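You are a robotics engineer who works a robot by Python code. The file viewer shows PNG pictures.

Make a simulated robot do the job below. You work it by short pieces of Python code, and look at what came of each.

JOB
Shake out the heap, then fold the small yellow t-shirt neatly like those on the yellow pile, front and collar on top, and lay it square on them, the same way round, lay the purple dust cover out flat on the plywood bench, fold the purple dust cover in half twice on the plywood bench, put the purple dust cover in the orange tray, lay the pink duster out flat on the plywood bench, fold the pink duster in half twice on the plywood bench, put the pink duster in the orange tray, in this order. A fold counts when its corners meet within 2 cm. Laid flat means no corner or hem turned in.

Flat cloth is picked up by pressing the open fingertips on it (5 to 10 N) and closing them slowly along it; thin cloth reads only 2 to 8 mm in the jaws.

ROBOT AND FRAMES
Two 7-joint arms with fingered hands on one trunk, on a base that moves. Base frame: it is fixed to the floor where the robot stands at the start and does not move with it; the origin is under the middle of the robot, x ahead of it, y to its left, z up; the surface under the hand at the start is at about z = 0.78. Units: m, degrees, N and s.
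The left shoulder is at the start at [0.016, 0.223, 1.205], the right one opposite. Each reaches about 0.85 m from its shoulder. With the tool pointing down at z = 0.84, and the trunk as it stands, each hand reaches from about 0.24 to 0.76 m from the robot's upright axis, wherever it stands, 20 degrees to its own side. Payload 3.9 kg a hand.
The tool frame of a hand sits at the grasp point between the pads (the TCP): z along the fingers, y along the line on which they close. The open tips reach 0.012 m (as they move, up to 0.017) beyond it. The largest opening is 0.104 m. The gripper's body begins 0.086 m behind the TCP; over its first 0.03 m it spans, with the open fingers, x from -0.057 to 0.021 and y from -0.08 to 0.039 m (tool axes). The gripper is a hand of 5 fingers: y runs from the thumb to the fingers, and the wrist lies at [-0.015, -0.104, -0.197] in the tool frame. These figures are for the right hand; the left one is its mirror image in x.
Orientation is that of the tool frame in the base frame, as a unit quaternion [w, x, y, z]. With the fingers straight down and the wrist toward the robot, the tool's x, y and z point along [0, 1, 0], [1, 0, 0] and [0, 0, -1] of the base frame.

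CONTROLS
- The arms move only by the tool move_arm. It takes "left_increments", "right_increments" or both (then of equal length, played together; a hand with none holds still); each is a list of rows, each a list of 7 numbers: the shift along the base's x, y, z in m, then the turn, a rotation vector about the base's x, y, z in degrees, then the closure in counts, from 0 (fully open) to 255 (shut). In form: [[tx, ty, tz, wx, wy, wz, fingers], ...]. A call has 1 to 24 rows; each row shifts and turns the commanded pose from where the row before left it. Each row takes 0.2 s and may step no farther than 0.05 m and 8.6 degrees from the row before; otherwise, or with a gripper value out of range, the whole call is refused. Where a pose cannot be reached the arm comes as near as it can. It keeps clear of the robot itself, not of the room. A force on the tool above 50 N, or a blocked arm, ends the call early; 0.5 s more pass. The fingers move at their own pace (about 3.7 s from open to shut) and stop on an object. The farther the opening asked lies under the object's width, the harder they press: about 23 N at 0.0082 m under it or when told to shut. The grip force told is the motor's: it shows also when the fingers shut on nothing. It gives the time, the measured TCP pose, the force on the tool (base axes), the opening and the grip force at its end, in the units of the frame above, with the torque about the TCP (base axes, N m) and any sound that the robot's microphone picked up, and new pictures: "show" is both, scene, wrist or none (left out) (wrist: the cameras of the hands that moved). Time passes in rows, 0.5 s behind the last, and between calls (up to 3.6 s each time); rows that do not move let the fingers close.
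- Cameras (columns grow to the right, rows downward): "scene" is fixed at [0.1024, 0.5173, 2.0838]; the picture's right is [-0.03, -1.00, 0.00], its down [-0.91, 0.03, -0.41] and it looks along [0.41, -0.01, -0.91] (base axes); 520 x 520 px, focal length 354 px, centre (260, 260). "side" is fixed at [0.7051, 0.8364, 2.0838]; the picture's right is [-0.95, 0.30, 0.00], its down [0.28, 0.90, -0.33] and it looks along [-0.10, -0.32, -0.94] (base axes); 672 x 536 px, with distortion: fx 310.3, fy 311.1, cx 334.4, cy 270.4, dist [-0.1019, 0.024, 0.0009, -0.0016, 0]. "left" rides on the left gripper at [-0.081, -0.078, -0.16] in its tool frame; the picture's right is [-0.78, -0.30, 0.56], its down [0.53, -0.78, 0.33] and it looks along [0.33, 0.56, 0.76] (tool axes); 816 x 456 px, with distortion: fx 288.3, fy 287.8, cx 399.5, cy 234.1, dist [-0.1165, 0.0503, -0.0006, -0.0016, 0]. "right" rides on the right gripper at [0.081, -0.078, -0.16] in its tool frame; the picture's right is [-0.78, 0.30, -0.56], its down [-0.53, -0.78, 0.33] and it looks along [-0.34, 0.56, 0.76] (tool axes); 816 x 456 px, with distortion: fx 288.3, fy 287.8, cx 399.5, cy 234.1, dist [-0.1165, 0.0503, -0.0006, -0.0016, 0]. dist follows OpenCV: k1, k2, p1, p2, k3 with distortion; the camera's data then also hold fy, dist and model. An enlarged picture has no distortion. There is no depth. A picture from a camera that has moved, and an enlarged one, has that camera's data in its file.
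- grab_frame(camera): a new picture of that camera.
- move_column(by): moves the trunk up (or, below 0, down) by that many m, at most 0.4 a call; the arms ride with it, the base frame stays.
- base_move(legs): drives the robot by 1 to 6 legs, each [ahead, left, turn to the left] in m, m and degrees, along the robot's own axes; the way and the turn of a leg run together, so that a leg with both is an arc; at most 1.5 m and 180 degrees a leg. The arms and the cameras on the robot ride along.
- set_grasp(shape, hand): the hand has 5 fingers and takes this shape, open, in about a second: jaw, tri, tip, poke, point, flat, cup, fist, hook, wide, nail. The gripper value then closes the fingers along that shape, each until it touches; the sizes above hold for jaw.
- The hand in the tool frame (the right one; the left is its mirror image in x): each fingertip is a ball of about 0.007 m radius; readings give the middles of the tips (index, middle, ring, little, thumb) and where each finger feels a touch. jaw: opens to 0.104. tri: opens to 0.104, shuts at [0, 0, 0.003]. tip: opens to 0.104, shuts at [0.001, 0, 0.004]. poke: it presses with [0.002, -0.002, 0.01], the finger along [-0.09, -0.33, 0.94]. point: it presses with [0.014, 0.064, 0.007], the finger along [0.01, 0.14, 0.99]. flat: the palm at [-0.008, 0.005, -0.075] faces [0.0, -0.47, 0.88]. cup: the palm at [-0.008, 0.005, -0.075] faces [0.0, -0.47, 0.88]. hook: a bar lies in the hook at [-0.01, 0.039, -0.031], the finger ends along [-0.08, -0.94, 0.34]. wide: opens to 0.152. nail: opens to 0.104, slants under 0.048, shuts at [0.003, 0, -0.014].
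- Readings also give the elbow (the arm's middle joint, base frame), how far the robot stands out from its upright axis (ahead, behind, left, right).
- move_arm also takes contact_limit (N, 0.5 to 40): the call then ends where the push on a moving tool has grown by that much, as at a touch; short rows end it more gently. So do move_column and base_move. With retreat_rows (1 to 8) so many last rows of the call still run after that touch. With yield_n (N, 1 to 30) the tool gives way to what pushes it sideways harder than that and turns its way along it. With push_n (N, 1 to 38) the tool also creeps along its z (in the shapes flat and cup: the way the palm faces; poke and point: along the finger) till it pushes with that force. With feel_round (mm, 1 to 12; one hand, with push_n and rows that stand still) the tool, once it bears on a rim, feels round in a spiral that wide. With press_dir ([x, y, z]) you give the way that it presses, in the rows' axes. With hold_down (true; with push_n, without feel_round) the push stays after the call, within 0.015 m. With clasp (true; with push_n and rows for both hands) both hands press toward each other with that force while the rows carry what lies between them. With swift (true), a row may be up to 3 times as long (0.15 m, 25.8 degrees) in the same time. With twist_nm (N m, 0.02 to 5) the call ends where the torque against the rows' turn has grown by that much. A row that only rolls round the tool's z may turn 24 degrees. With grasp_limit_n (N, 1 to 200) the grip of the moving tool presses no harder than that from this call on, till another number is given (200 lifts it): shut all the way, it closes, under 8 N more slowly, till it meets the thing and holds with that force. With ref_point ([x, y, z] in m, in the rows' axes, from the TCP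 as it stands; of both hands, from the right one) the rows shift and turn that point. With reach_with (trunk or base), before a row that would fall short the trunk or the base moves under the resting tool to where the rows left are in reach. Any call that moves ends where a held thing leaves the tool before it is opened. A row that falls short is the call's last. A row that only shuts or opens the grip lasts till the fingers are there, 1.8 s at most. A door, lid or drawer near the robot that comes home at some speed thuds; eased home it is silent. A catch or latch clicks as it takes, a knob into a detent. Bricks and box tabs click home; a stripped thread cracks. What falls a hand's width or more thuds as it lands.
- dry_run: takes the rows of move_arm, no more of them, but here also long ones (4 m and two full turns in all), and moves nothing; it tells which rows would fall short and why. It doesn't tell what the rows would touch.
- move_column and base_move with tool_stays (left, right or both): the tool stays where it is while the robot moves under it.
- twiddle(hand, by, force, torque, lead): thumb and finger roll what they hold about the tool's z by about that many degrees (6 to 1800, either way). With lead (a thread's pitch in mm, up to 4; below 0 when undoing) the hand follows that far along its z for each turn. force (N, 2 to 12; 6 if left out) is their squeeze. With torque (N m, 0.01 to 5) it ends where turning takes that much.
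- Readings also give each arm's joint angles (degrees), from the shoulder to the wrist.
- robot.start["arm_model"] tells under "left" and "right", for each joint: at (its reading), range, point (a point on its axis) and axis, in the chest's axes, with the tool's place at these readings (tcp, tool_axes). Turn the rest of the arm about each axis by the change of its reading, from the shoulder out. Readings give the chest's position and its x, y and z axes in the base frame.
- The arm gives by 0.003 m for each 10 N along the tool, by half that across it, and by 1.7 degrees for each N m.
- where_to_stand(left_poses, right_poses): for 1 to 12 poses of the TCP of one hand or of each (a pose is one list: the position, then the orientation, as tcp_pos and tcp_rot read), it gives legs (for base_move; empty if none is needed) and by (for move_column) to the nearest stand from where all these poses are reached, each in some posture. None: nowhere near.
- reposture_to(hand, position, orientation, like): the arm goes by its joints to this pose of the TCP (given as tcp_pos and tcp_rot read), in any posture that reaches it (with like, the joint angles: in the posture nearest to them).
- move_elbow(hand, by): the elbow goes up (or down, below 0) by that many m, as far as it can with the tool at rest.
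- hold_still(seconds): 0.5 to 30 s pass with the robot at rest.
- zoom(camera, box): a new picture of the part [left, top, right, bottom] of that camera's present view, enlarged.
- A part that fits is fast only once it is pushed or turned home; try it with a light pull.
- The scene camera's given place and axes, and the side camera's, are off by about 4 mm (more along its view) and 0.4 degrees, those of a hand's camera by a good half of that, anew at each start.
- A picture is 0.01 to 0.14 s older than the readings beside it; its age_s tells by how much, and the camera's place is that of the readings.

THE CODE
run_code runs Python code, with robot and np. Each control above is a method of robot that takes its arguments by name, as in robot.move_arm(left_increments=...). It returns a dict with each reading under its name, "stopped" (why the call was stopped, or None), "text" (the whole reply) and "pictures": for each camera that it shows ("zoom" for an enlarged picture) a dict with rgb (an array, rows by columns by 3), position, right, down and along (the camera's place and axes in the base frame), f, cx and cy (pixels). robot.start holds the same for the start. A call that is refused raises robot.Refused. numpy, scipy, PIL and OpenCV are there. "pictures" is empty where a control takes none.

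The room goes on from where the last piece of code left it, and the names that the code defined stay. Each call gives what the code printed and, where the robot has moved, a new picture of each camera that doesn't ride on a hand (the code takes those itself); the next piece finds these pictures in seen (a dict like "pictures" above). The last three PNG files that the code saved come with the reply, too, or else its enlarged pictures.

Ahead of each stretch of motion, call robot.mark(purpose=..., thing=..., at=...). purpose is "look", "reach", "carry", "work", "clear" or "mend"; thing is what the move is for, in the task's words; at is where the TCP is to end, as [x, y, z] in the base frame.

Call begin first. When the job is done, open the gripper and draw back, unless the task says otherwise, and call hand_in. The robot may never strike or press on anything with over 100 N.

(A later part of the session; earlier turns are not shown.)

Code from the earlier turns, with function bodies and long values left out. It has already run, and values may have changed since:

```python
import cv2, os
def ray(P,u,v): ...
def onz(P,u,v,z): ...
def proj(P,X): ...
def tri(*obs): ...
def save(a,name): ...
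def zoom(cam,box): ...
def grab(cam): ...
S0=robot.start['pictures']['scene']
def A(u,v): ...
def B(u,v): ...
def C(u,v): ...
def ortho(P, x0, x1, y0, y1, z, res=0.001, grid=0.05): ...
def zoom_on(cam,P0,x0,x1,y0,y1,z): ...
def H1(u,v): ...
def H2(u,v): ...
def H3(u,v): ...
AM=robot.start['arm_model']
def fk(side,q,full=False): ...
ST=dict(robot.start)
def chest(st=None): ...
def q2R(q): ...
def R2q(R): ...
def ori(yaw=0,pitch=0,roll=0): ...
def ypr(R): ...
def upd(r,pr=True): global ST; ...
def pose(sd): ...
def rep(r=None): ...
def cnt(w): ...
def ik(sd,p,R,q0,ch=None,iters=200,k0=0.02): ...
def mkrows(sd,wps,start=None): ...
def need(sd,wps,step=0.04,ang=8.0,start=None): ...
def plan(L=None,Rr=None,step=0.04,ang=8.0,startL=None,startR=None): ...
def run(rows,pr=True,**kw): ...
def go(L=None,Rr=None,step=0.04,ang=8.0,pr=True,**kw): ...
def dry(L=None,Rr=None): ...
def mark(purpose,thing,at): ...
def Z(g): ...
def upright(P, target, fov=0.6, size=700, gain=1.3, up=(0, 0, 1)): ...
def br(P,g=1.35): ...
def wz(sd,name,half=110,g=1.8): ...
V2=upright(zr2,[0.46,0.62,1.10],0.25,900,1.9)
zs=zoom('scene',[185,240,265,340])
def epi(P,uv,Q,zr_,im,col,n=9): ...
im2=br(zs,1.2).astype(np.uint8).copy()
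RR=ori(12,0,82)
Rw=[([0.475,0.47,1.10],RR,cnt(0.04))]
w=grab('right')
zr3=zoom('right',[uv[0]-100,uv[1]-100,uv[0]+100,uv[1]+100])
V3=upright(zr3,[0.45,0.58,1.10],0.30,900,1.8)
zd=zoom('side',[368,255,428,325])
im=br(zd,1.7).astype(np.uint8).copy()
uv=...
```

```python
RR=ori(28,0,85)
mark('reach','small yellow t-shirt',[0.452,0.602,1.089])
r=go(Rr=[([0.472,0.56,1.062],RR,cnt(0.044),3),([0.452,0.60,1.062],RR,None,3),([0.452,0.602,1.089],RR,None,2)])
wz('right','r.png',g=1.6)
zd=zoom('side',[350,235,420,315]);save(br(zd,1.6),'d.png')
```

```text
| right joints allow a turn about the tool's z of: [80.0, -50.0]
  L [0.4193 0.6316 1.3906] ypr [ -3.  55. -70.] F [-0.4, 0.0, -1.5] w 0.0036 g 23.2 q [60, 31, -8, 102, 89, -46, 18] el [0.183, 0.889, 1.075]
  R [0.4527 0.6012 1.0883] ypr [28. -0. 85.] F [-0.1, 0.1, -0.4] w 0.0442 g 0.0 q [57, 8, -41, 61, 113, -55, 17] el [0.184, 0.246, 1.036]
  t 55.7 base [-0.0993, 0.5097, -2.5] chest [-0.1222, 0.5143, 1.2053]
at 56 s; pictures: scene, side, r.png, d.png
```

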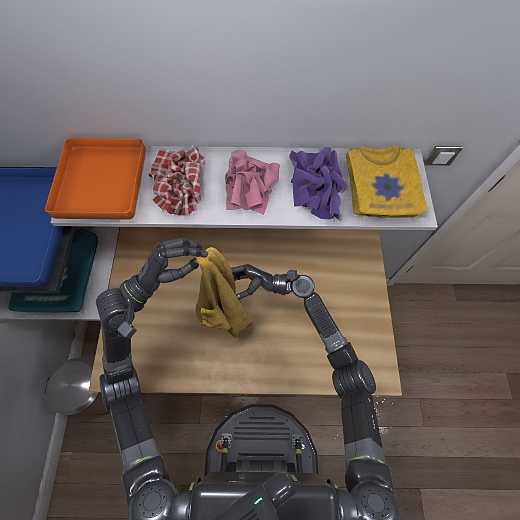

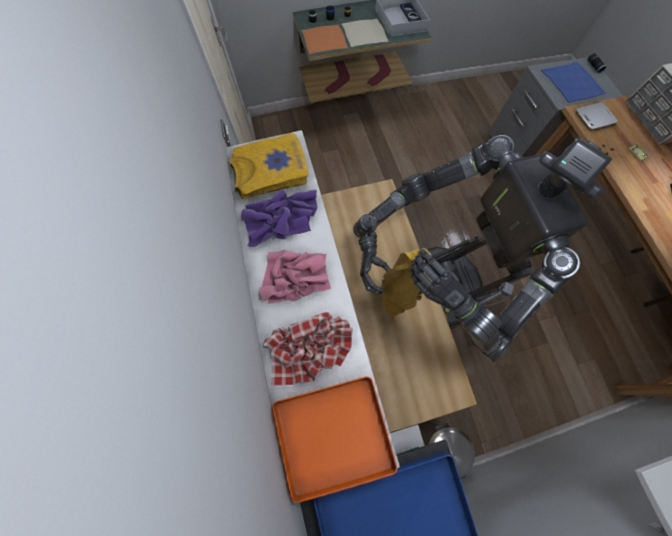

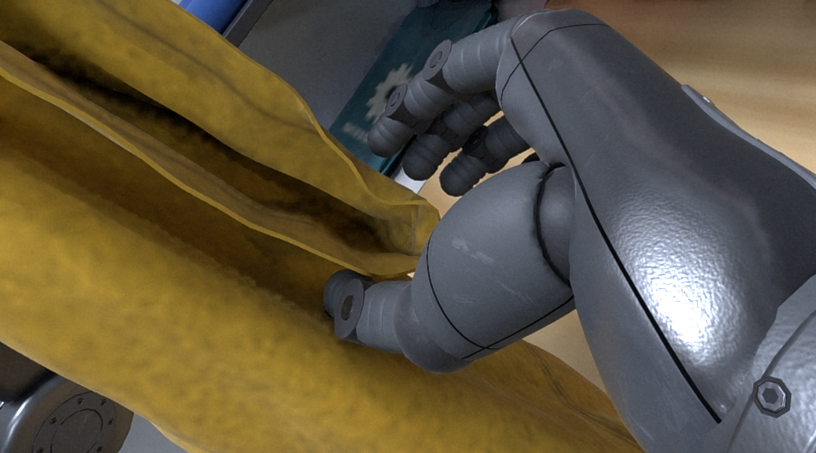

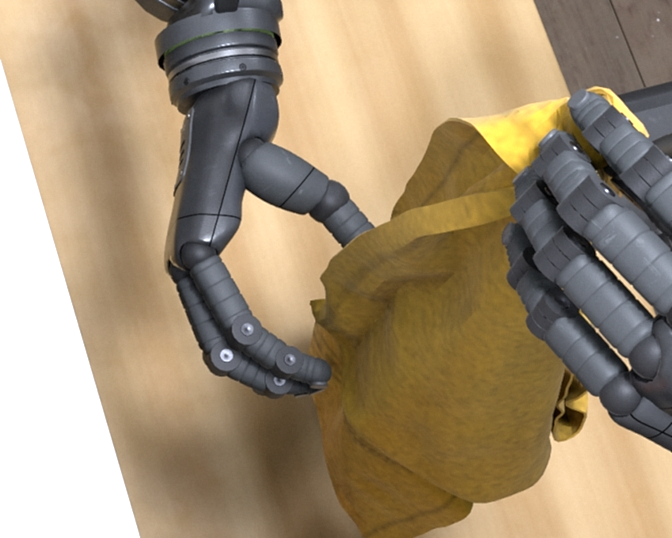

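```python
mark('work','small yellow t-shirt',[0.452,0.604,1.089])
r=go(Rr=[([0.451,0.605,1.089],None,cnt(0.028),2),(None,None,255,3)])
wz('right','r0.png',g=1.6)
Lw=[([0.41,0.655,1.38],ori(-3,50,-65),None),([0.38,0.675,1.35],ori(-3,45,-60),None)]
Rw=[([0.43,0.47,1.17],ori(20,15,65),None),([0.37,0.385,1.35],ori(5,40,40),None)]
dry(Lw,Rw)
if ST['right_width']>0.002:
    mark('work','small yellow t-shirt',Rw[-1][0])
    r=go(Lw,Rw,step=0.035)
    zs=zoom('scene',[170,230,350,410]);save(cv2.resize(br(zs,1.2),None,fx=1.5,fy=1.5),'s.png')
    zd=zoom('side',[350,170,480,320]);save(br(zd,1.5),'d.png')
```

```text
| right joints allow a turn about the tool's z of: [80.0, -50.0]
  L [0.4193 0.6316 1.3906] ypr [ -3.  55. -70.] F [-0.3, 0.1, -1.6] w 0.0036 g 22.7 q [60, 31, -8, 102, 89, -46, 18] el [0.183, 0.889, 1.075]
  R [0.4516 0.6042 1.0894] ypr [28. -0. 85.] F [0.4, 0.0, 1.2] w 0.0 g 23.2 q [57, 8, -41, 61, 113, -55, 17] el [0.184, 0.247, 1.036]
  t 59.0 base [-0.0993, 0.5097, -2.5] chest [-0.1222, 0.5142, 1.2053]
every row is in reach
at 59 s; pictures: scene, side, r0.png
```

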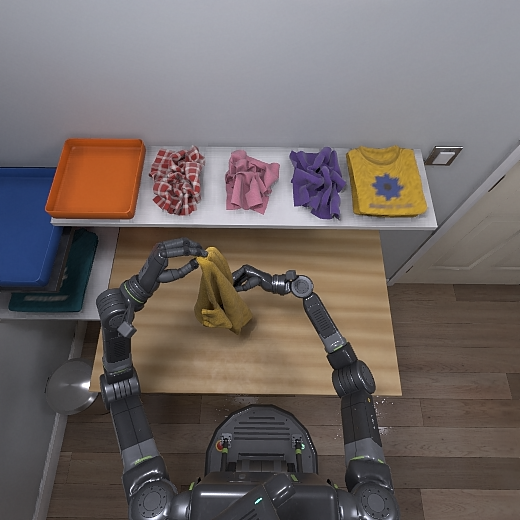

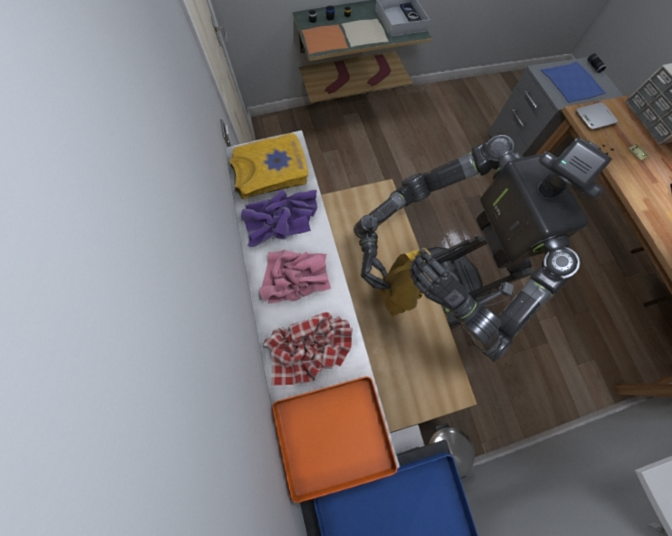

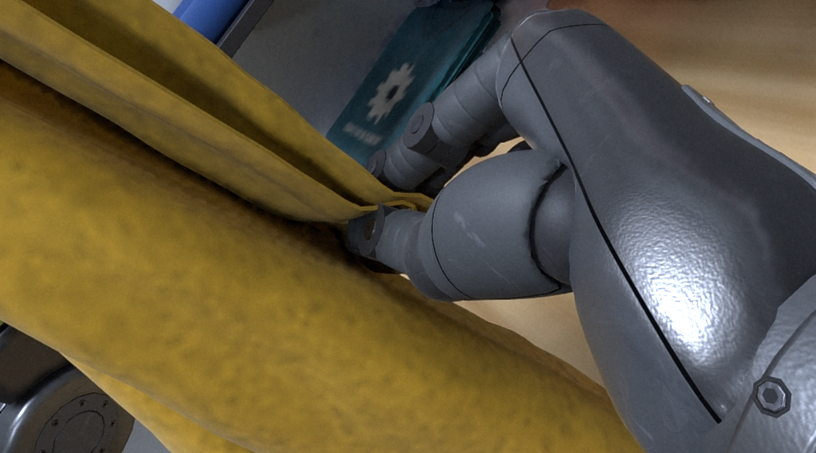

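```python
mark('work','small yellow t-shirt',Rw[-1][0])
r=go(Lw[:1],Rw[:1],step=0.03)
zs=zoom('scene',[170,230,350,410]);save(cv2.resize(br(zs,1.2),None,fx=1.5,fy=1.5),'s.png')
wz('right','r0.png',g=1.4)
```

```text
| left joints allow a turn about the tool's z of: [170.0, -180.0]
  | right joints allow a turn about the tool's z of: [140.0, -100.0]
  L [0.4097 0.6536 1.3794] ypr [ -3.  50. -65.] F [-0.7, 0.0, -1.4] w 0.0036 g 23.2 q [60, 37, -8, 105, 85, -49, 28] el [0.166, 0.92, 1.083]
  R [0.4293 0.469  1.1706] ypr [20. 15. 65.] F [0.2, -0.3, -1.5] w 0.0 g 22.8 q [60, 32, -38, 90, 102, -51, 26] el [0.151, 0.116, 1.069]
  t 60.9 base [-0.0993, 0.5097, -2.5] chest [-0.1228, 0.5132, 1.2045]
at 61 s; pictures: scene, side, s.png, r0.png
```

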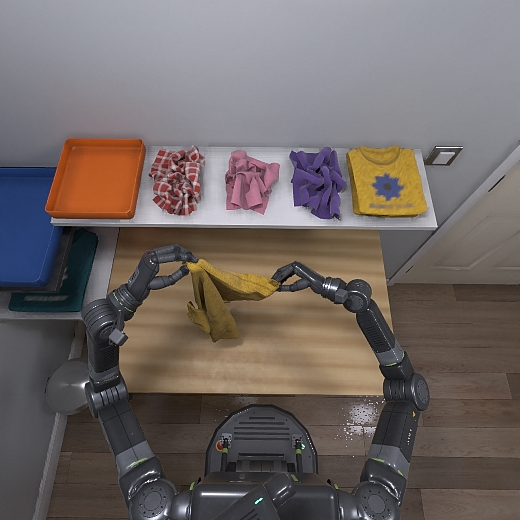

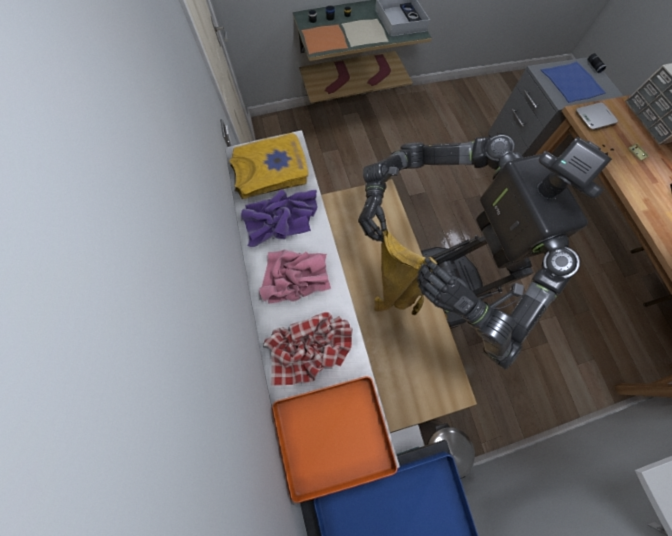

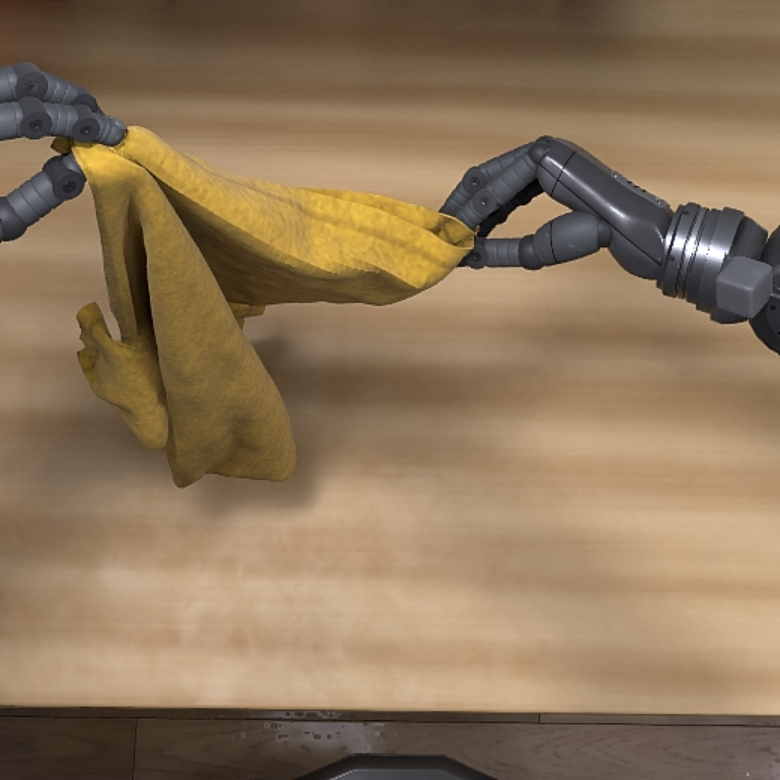

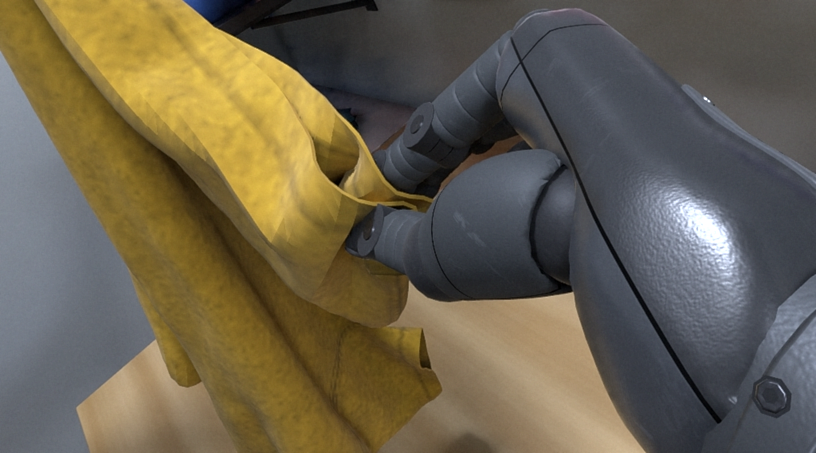

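```python
Lw=[([0.38,0.675,1.35],ori(-3,45,-60),None)]
Rw=[([0.368,0.372,1.35],ori(5,40,35),None)]
r=go(Lw,Rw,step=0.03)
zs=zoom('scene',[170,230,350,410]);save(cv2.resize(br(zs,1.2),None,fx=1.5,fy=1.5),'s.png')
zd=zoom('side',[350,170,480,320]);save(br(zd,1.5),'d.png')
w=grab('right');w2=grab('left');save(np.vstack([br(w,1.2),br(w2,1.2)]),'r.png')
```

```text
| left joints allow a turn about the tool's z of: [180.0, -150.0]
  | right joints allow a turn about the tool's z of: [130.0, -200.0]
  L [0.3797 0.6753 1.3507] ypr [ -3.  45. -60.] F [-0.6, 0.0, -0.8] w 0.0036 g 23.2 q [53, 44, -4, 114, 82, -52, 37] el [0.131, 0.955, 1.077]
  R [0.3672 0.3729 1.3501] ypr [ 5. 40. 35.] F [-0.3, 1.8, -0.9] w 0.0 g 23.4 q [82, 51, -36, 119, 66, -60, 58] el [0.112, 0.033, 1.188]
  t 66.8 base [-0.0993, 0.5097, -2.5] chest [-0.124, 0.5133, 1.2062]
at 67 s; pictures: scene, side, s.png, d.png, r.png
```

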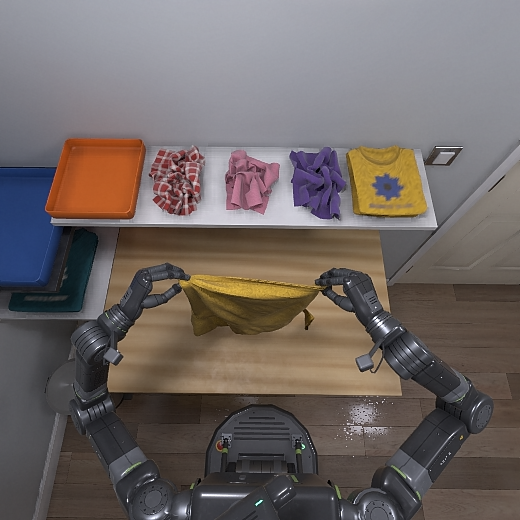

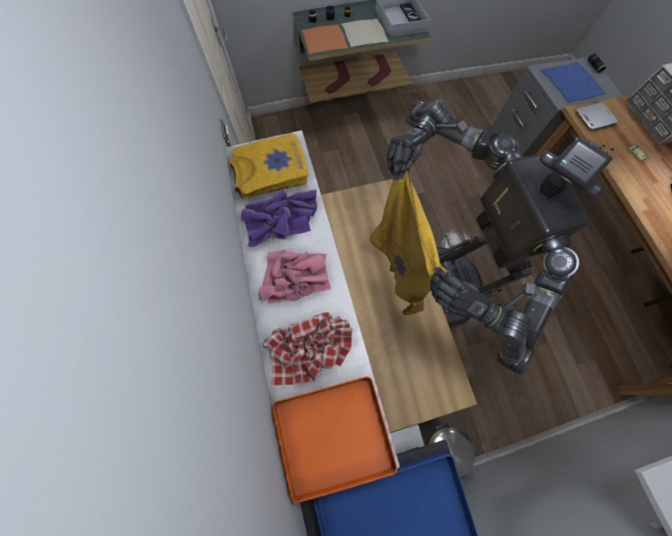

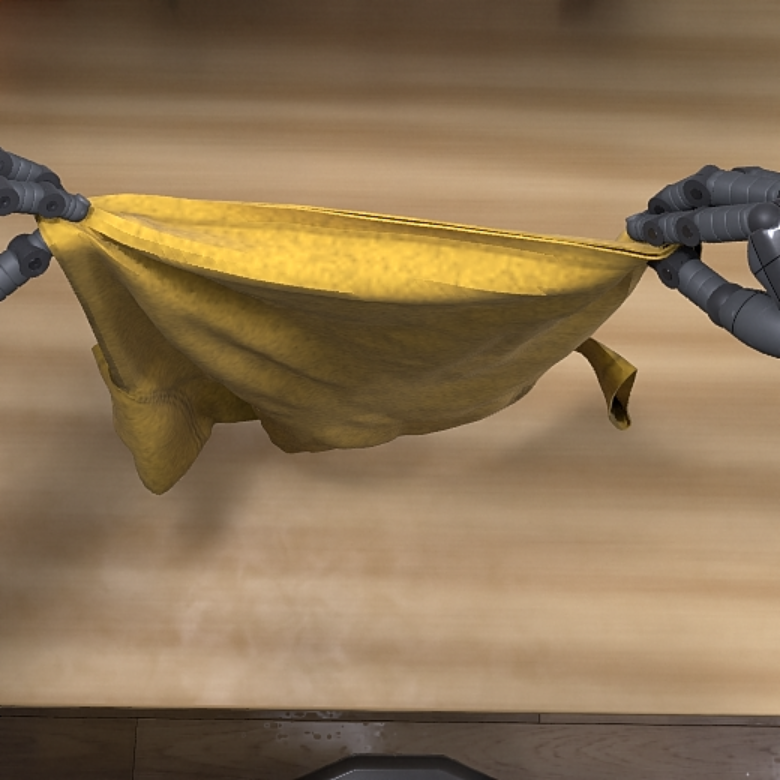

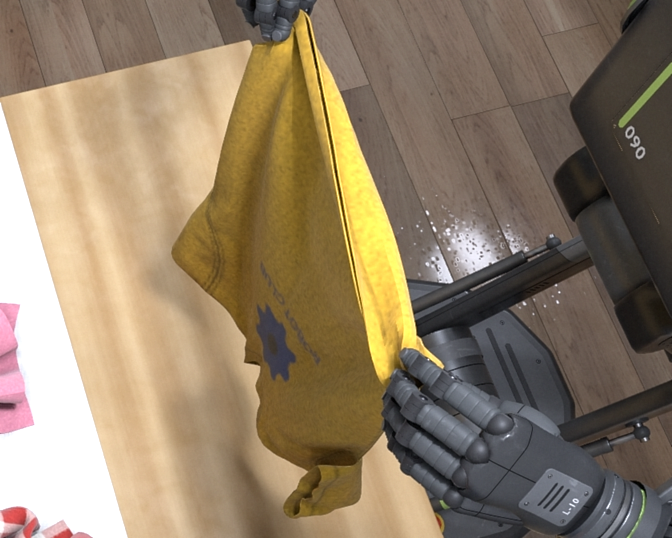

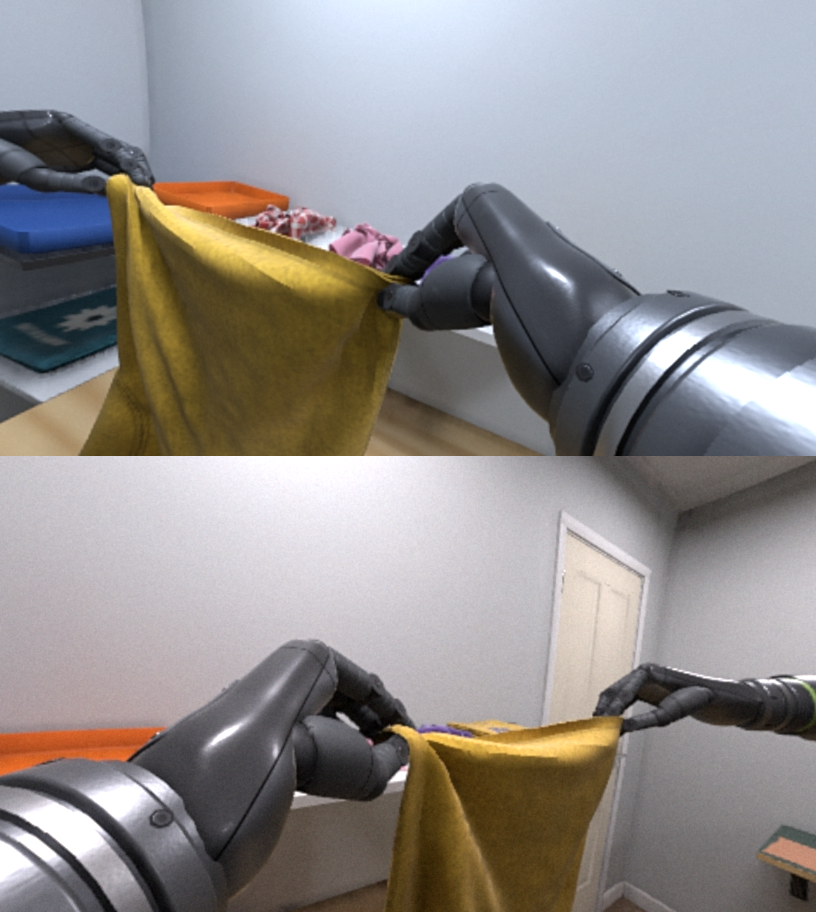

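```python
mark('work','heap (small yellow t-shirt)',[0.368,0.378,1.35])
def sh(dy):
    rows=[[0,dy,0,0,0,0,255]]
    for k in range(3):
        rows+=[[0.04,0,0.11,0,0,0,255],Z(255),[-0.04,0,-0.11,0,0,0,255],Z(255)]
    return rows
rows={'left_increments':sh(-0.003),'right_increments':sh(0.005)}
print(robot.dry_run(**rows)['text'][:200])
r=run(rows,swift=True)
zs=zoom('scene',[170,230,350,410]);save(cv2.resize(br(zs,1.2),None,fx=1.5,fy=1.5),'s.png')
zd=zoom('side',[350,170,480,320]);save(br(zd,1.5),'d.png')
```

```text
every row is in reach
left fingertips at the last pose, as now bent (base frame): [[0.386, 0.665, 1.36], [0.393, 0.674, 1.347], [0.4, 0.685, 1.336], [0.408, 0.703, 1.332], [0.379, 0.672, 1.352]]
right
  | left joints allow a turn about the tool's z of: [180.0, -150.0]
  | right joints allow a turn about the tool's z of: [130.0, -200.0]
  L [0.3804 0.6721 1.3506] ypr [ -2.  45. -60.] F [-0.8, -0.2, -0.8] w 0.0036 g 22.5 q [53, 39, -1, 115, 79, -57, 37] el [0.144, 0.933, 1.066]
  R [0.3687 0.3778 1.3493] ypr [ 5. 40. 35.] F [0.3, 0.3, -0.9] w 0.0 g 23.2 q [82, 50, -36, 119, 65, -61, 58] el [0.115, 0.036, 1.188]
  t 70.9 base [-0.0993, 0.5097, -2.5] chest [-0.1231, 0.5133, 1.2058]
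at 71 s; pictures: scene, side, s.png, d.png
```

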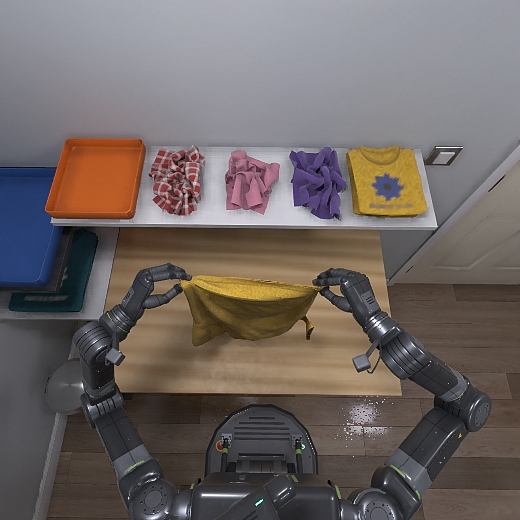

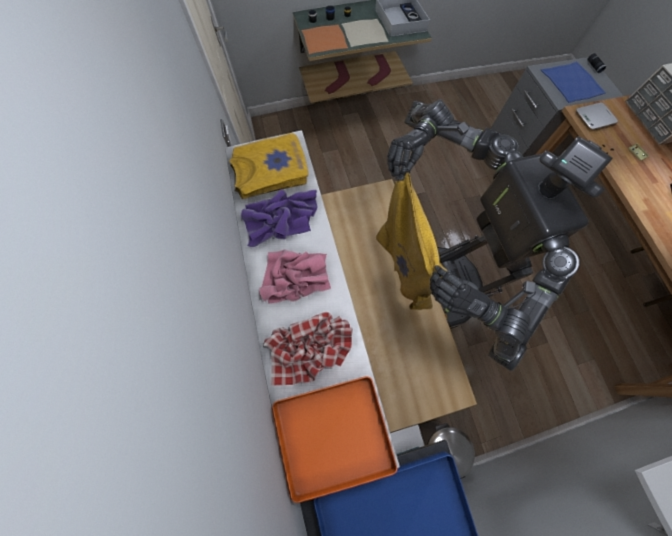

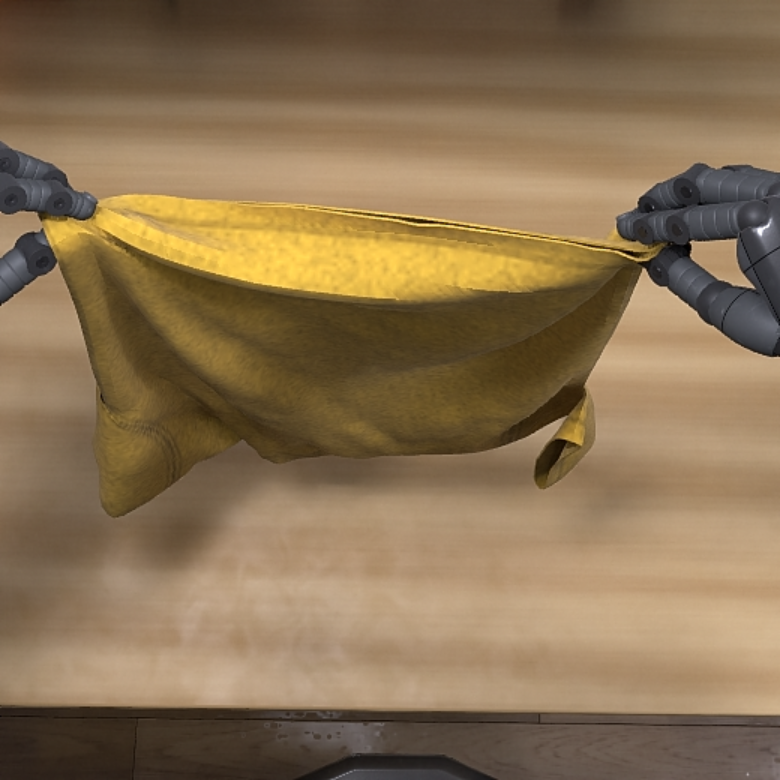

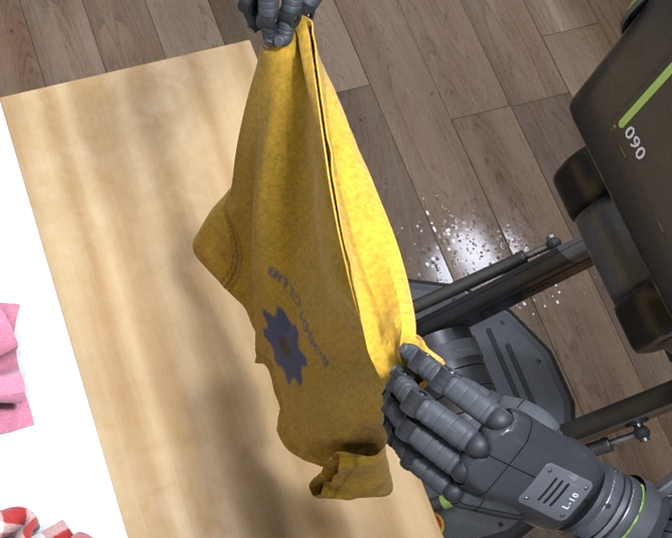

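```python
TZ=0.783
BA=np.radians(-2.5)
ex=np.array([np.cos(BA),np.sin(BA),0]);ey=np.array([-np.sin(BA),np.cos(BA),0]);ez=np.array([0,0,1.])
def pair(x,z,h=0.149,yc=0.52):
    c=np.array([0.4,yc,z])+ex*(x-0.4);return c+ey*h,c-ey*h
def lowest(sd,R,w):
    m=-1 if sd=='left' else 1;h=w/2+0.007
    pts=np.array([[0.006,h,0.004],[-0.011,h,0.004],[-0.028,h,0],[-0.043,h,-0.013],[0,-h,0.003],[-0.051,0.035,-0.086],[-0.051,-0.05,-0.11],[0,-0.061,-0.05],[0,-0.075,-0.10]])*[m,1,1]
    zz=(pts@R.T)[:,2]-0.007
    wr=(R@np.array([-0.015*m,-0.104,-0.197]))[2]-0.05
    return round(float(zz.min()),3),round(float(wr),3)
OL=ori(-3,25,-50);OR=ori(0,25,25)
print(lowest('left',OL,0.04),lowest('right',OR,0.04))
Lw=[];Rw=[]
for x,z,ol,or_ in((0.235,1.25,ori(-15,40,-62),ori(15,35,50)),(0.225,1.185,ori(-15,35,-62),ori(15,30,50)),(0.33,1.08,ori(-10,32,-58),ori(10,28,42)),(0.47,0.95,ori(-5,30,-52),ori(3,26,32)),(0.575,0.86,OL,OR)):
    a_,b_=pair(x,z);Lw.append((a_,ol,None));Rw.append((b_,or_,None))
dry(Lw,Rw)
```

```text
(-0.02, 0.01) (-0.021, 0.062)
every row is in reach
at 74 s; pictures: scene, side
```

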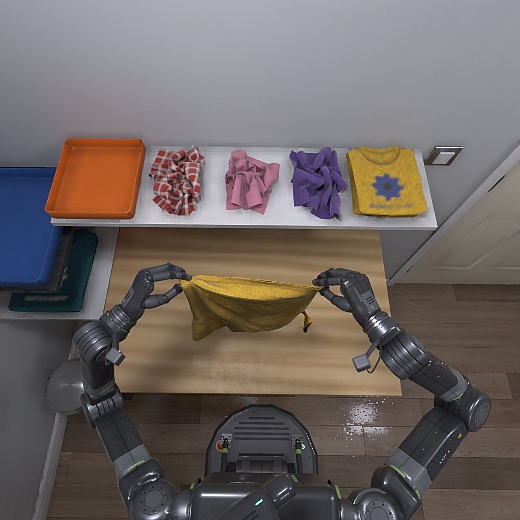

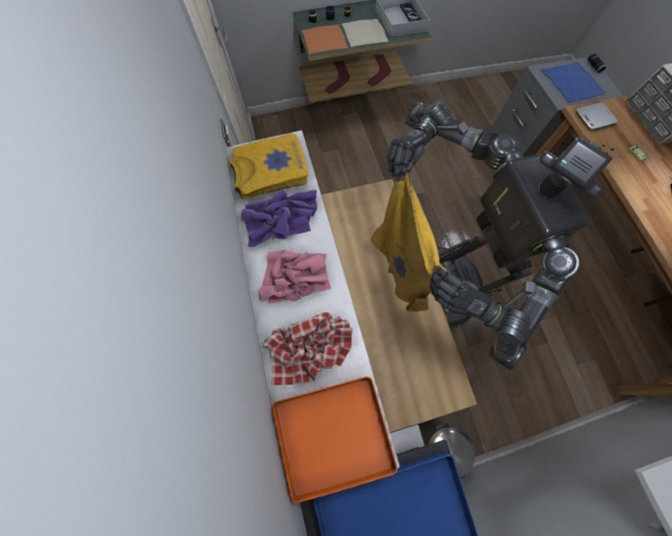

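```python
Lw=[];Rw=[]
for x,z,ol,or_ in((0.225,1.26,ori(-15,40,-62),ori(15,35,50)),(0.225,1.215,ori(-15,35,-62),ori(15,30,50)),(0.34,1.11,ori(-10,32,-58),ori(10,28,42)),(0.48,0.96,ori(-5,30,-52),ori(3,26,32)),(0.575,0.86,OL,OR)):
    a_,b_=pair(x,z);Lw.append((a_,ol,None));Rw.append((b_,or_,None))
mark('work','small yellow t-shirt',Rw[-1][0])
r=go(Lw,Rw,step=0.033)
def top(x0=0.12,x1=0.85,y0=0.15,y1=0.9,z=TZ+0.004,res=0.0008,name='top.png',g=1.25,grid=0.05):
    P=zoom_on('scene',S0,x0,x1,y0,y1,z);P2=dict(P);P2['rgb']=br(P,g).astype(np.uint8)
    im=ortho(P2,x0,x1,y0,y1,z,res,grid);save(im,name);return P
P=top()
```

```text
| left joints allow a turn about the tool's z of: [10.0, -120.0]
  | right joints allow a turn about the tool's z of: [120.0, -10.0]
  L [0.5821 0.6609 0.8596] ypr [ -3.  25. -50.] F [-0.6, 0.0, -0.3] w 0.0036 g 23.1 q [42, 12, 0, 43, 88, -48, -42] el [0.15, 0.792, 0.974]
  R [0.5676 0.3637 0.8607] ypr [ 0. 25. 25.] F [0.2, 0.1, -0.5] w 0.0 g 22.9 q [45, 26, -49, 68, 38, -22, 34] el [0.12, 0.15, 0.999]
  t 81.6 base [-0.0993, 0.5097, -2.5] chest [-0.1225, 0.513, 1.2053]
at 82 s; pictures: scene, side, top.png
```

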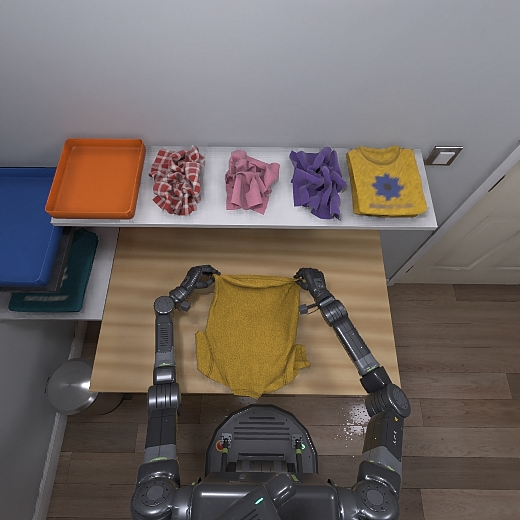

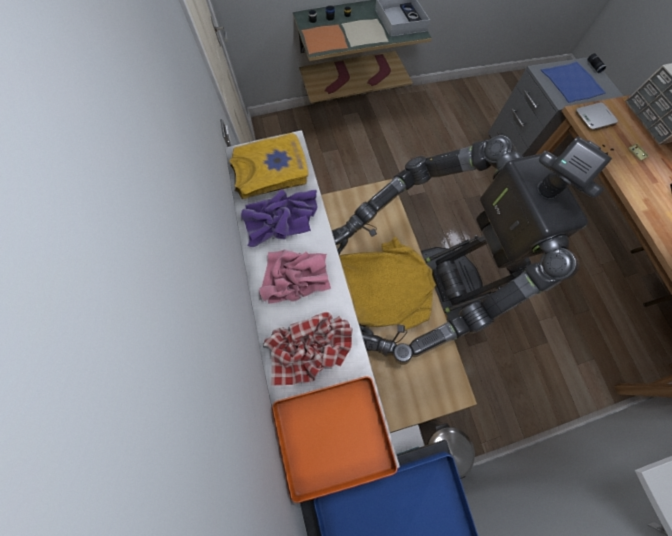

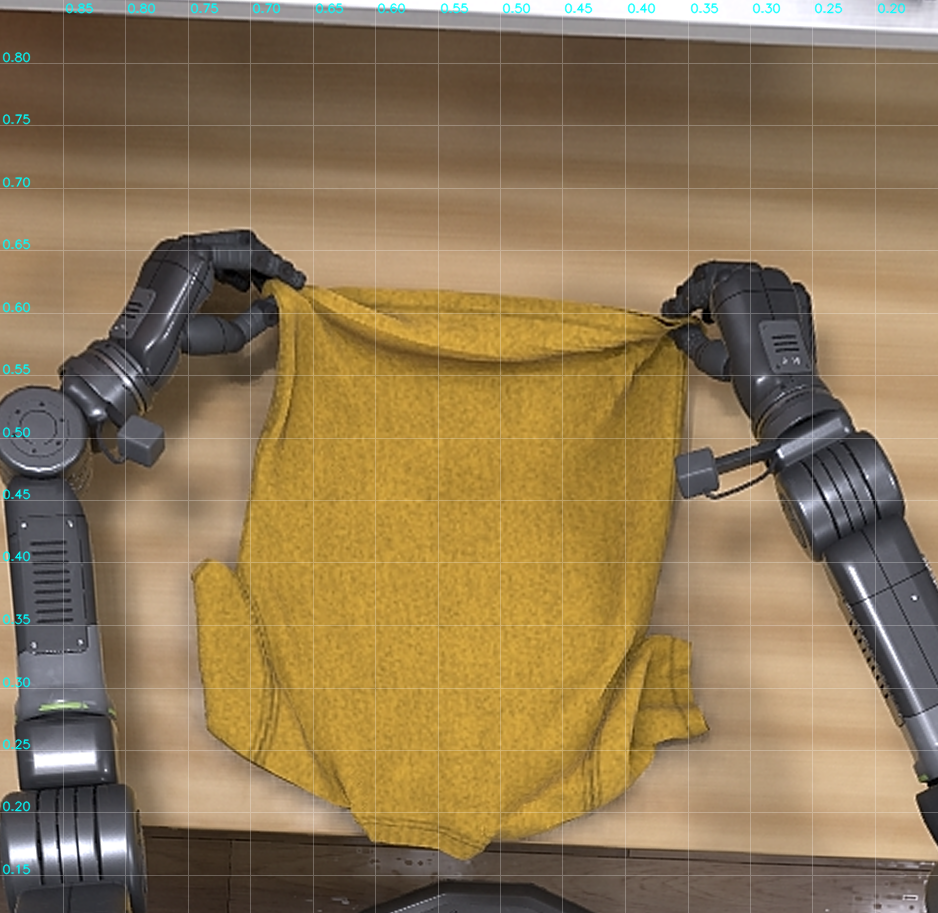

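```python
mark('work','small yellow t-shirt',[0.68,0.38,0.81])
r=upd(robot.base_move(legs=[[0.095,0.025,0]]))
pl,_=pose('left');pr_,_=pose('right')
Lw=[(pl+[0.015,0,0]+(0.812-pl[2])*ez,ori(-3,30,-45),None)]
Rw=[(pr_+[0.015,0,0]+(0.812-pr_[2])*ez,ori(0,35,20),None)]
print(lowest('left',Lw[0][1],0.035),lowest('right',Rw[0][1],0.035))
dry(Lw,Rw)
P=top()
```

```text
L [0.6777 0.6838 0.8599] ypr [ -3.  25. -50.] F [-0.4, -0.1, -0.3] w 0.0036 g 23.4 q [41, 12, 0, 43, 88, -48, -42] el [0.245, 0.814, 0.973]
  R [0.6645 0.3863 0.8611] ypr [ 0. 25. 25.] F [0.3, 0.2, -0.5] w 0.0 g 23.1 q [45, 26, -49, 68, 38, -22, 34] el [0.218, 0.171, 0.999]
  t 83.5 base [-0.0012, 0.5333, -1.9] chest [-0.0258, 0.5344, 1.2053]
(-0.021, 0.009) (-0.023, 0.038)
every row is in reach
at 83 s; pictures: scene, side, top.png
```

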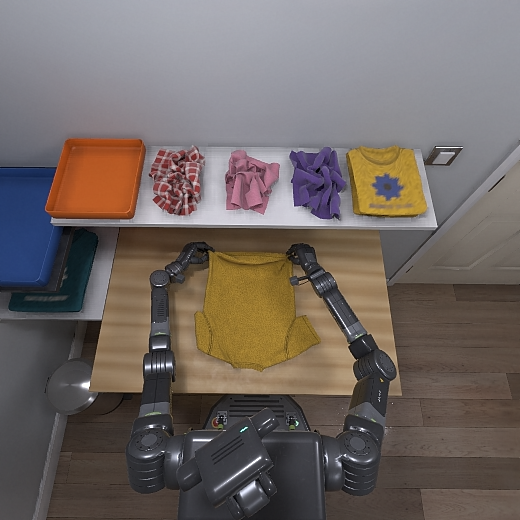

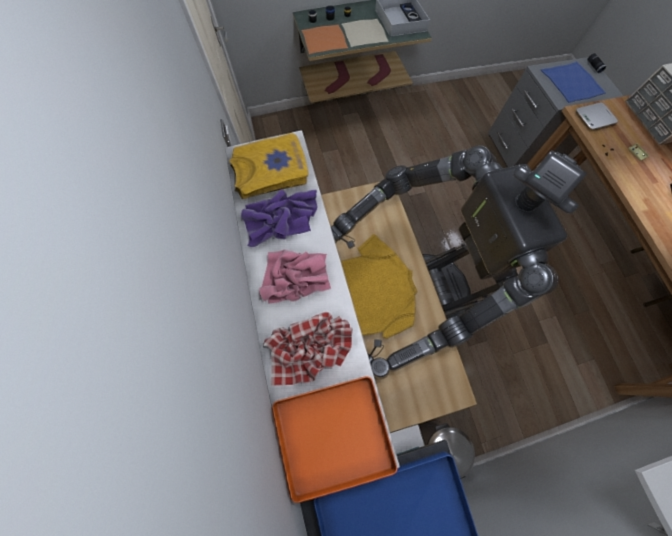

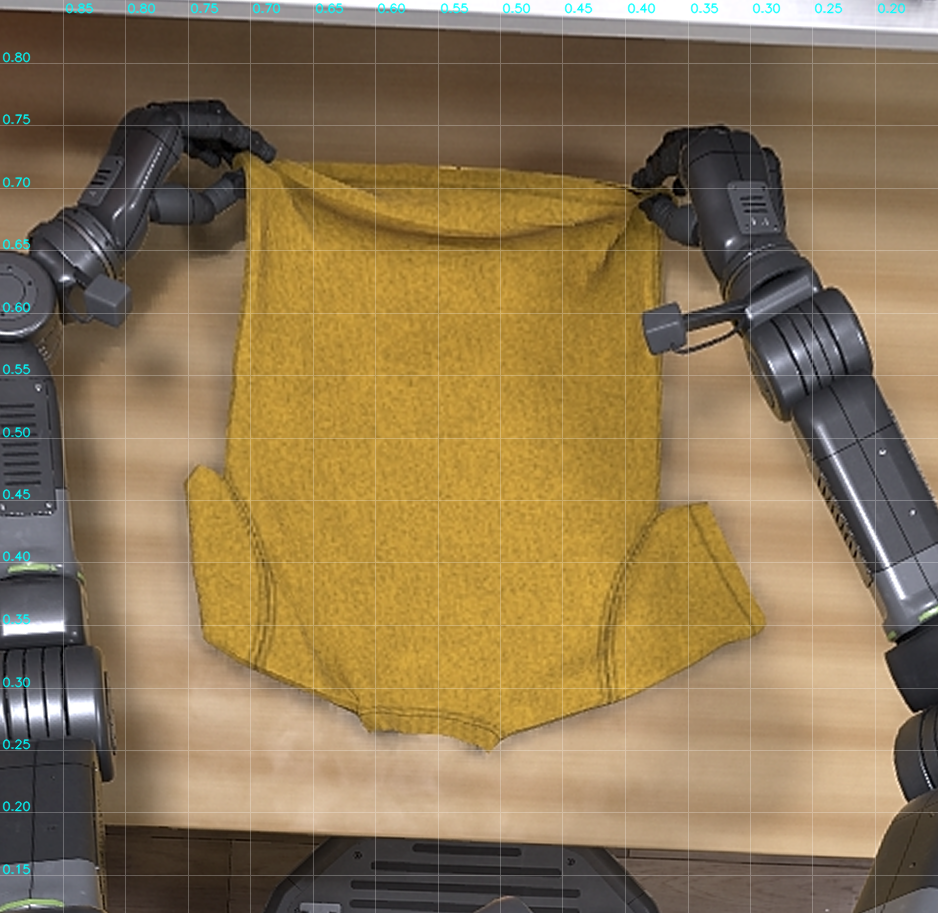

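```python
r=go(Lw,Rw,step=0.015,pr=False)
pl,Rl=pose('left');pr_,Rr_=pose('right')
mark('clear','small yellow t-shirt',pr_+[0.0,-0.05,0.06])
r=go([(None,None,cnt(0.03),2),(pl+[0.005,0.03,0.012],None,None,2),(pl+[-0.01,0.08,0.07],None,None,2)],
     [(None,None,cnt(0.03),2),(pr_+[0.005,-0.03,0.012],None,None,2),(pr_+[-0.01,-0.08,0.07],None,None,2)])
P=top()
w=grab('right');w2=grab('left');save(np.vstack([br(w,1.3),br(w2,1.3)]),'r.png')
```

```text
| left joints allow a turn about the tool's z of: [10.0, -130.0]
  | right joints allow a turn about the tool's z of: [150.0, -70.0]
  L [0.6833 0.7638 0.8809] ypr [ -3.  30. -45.] F [-0.6, 0.1, -0.2] w 0.0295 g 0.1 q [42, 18, 4, 43, 89, -52, -48] el [0.244, 0.848, 0.982]
  R [0.67   0.3074 0.8821] ypr [-0. 35. 20.] F [0.7, 0.1, -0.7] w 0.0314 g 0.1 q [42, 34, -46, 71, 31, -13, 36] el [0.192, 0.134, 1.002]
  t 88.7 base [-0.0013, 0.5333, -1.9] chest [-0.0254, 0.5344, 1.2053]
at 89 s; pictures: scene, side, top.png, r.png
```

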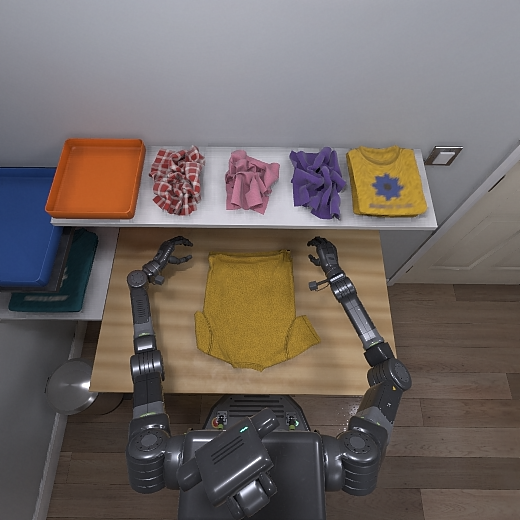

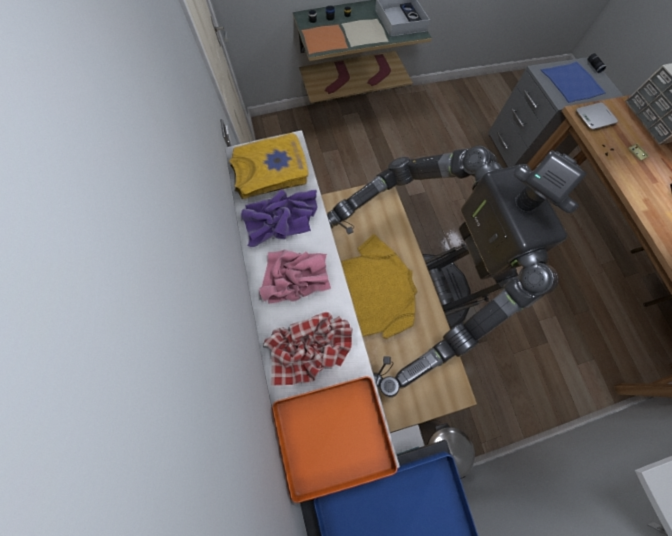

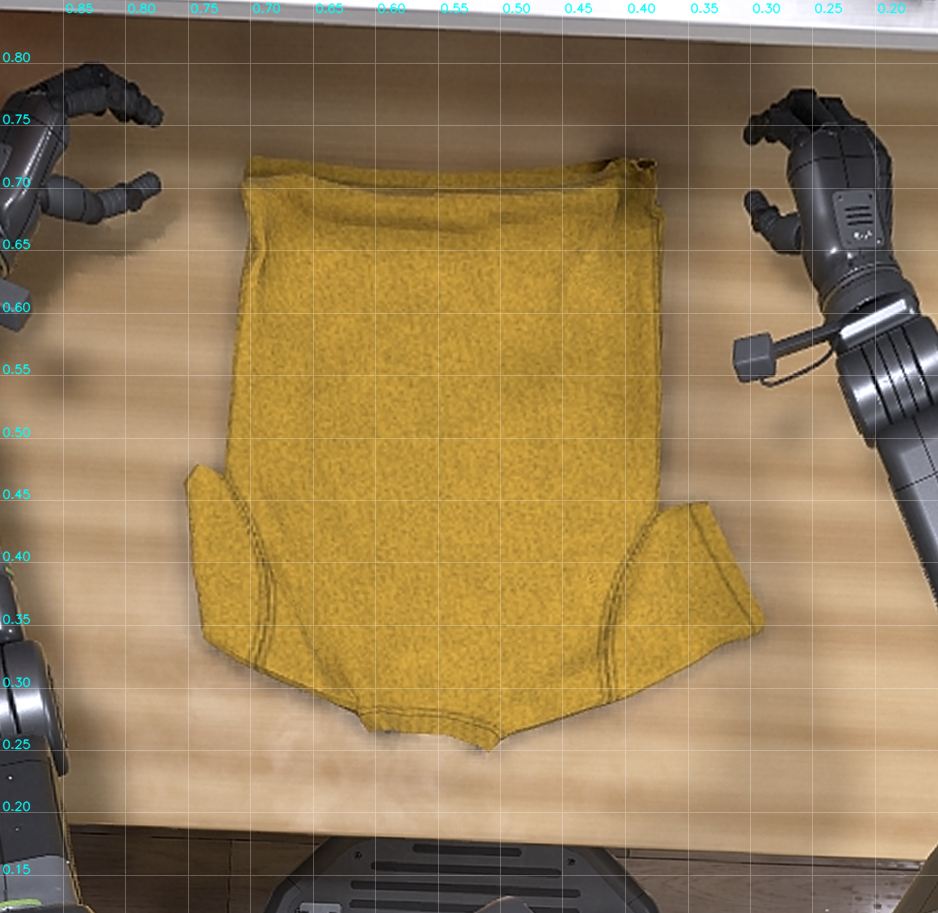

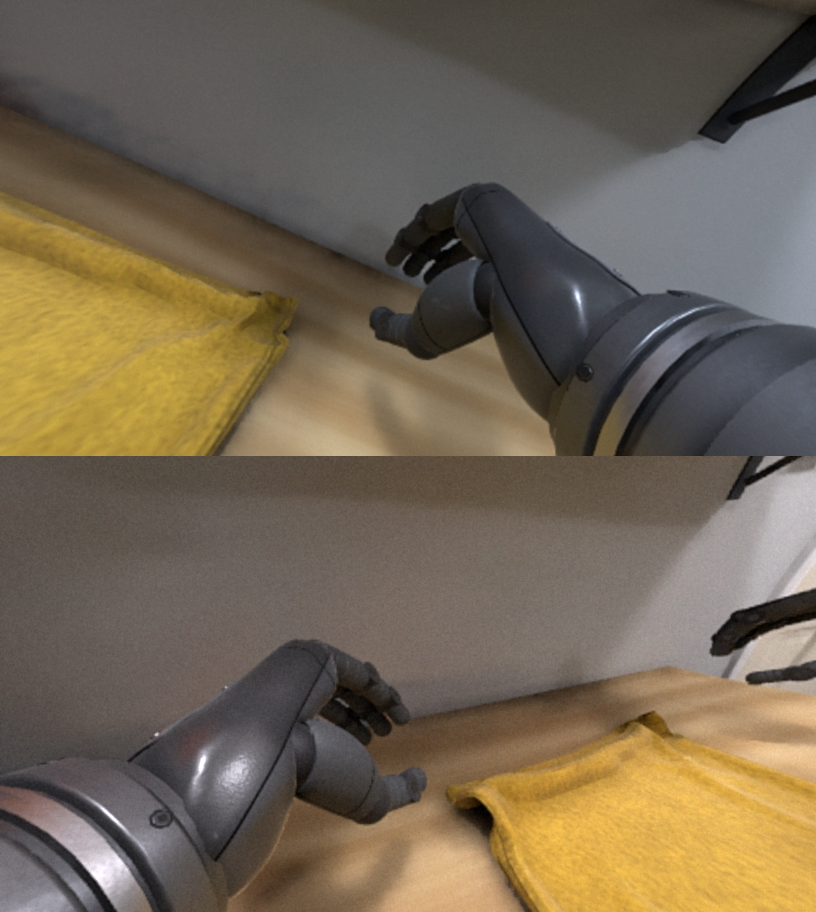

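```python
def ikp(sd,p,R,q0=None):
    q,e,a_,pts=ik(sd,p,R,q0 if q0 is not None else ST[sd+'_joint angles'],k0=0.005);print(sd,np.round(p,3),np.round(q),round(e,3),round(a_,1),'el',pts[3],'wr',pts[5]);return q
for o in((0,0,0),(0,8,0),(-30,0,0)):
    dry([([0.7035,0.687,0.84],ori(*o),0),([0.7035,0.687,0.79],ori(*o),0),([0.70,0.63,0.85],ori(o[0],o[1],10),0),([0.697,0.575,0.81],ori(o[0],o[1],20),0)])
dry(Rr=[([0.45,0.55,0.9],ori(50,10,10),0),([0.362,0.735,0.84],ori(85),0),([0.362,0.735,0.79],ori(85),0),([0.36,0.64,0.87],ori(85,15),0),([0.355,0.56,0.81],ori(85,30),0)])
print(np.linalg.norm(np.array(AM['left']['point'][3])-AM['left']['point'][1]),np.linalg.norm(np.array(AM['left']['point'][3])-AM['left']['point'][5]))
print(robot.where_to_stand(left_poses=[[0.7035,0.687,0.79]+R2q(ori(0)),[0.70,0.575,0.81]+R2q(ori(0,0,20))],right_poses=[[0.362,0.735,0.79]+R2q(ori(85))])['text'])
```

```text
left hand would fall short: row 4 (row 4: the arm is stretched; short by 0.027 m and 4.0 degrees; the last pose is in reach with the trunk moved by -0.15 m; with reach_with the robot looks for a place from which the rows are in reach)
every row is in reach
left hand would fall short: row 2 (row 2: joint 4 at its end (1 is at the shoulder); short by 0.01 m and 0.0 degrees; another posture of the arm reaches the last pose; with reach_with the robot looks for a place from which the rows are in reach)
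every row is in reach
0.32820332112883926 0.3030491214308334
legs: [[0.15, -0.075, 0.0]]
by: 0.0
at 89 s; pictures: scene, side
```

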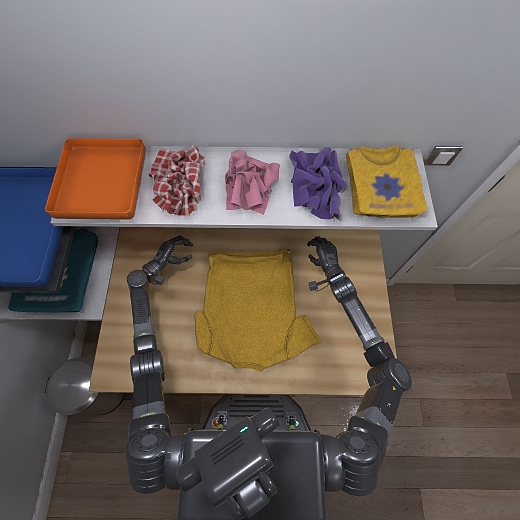

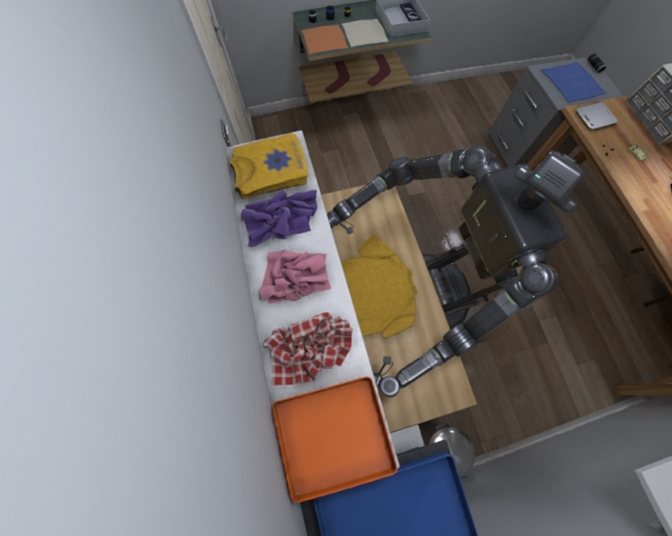

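```python
zd=zoom('side',[410,170,560,330]);im=br(zd,1.5).astype(np.uint8).copy()
for z_,col in((0.783,(255,0,0)),):
    for x in (0.0,0.05,0.10,0.15):
        a_,b_=proj(zd,[x,0.35,z_]),proj(zd,[x,0.7,z_]);cv2.line(im,tuple(a_.astype(int)),tuple(b_.astype(int)),col,1);cv2.putText(im,str(x),tuple(a_.astype(int)),0,0.4,col,1)
save(cv2.resize(im,None,fx=1.6,fy=1.6),'d.png')
```

```text
at 89 s; pictures: d.png
```

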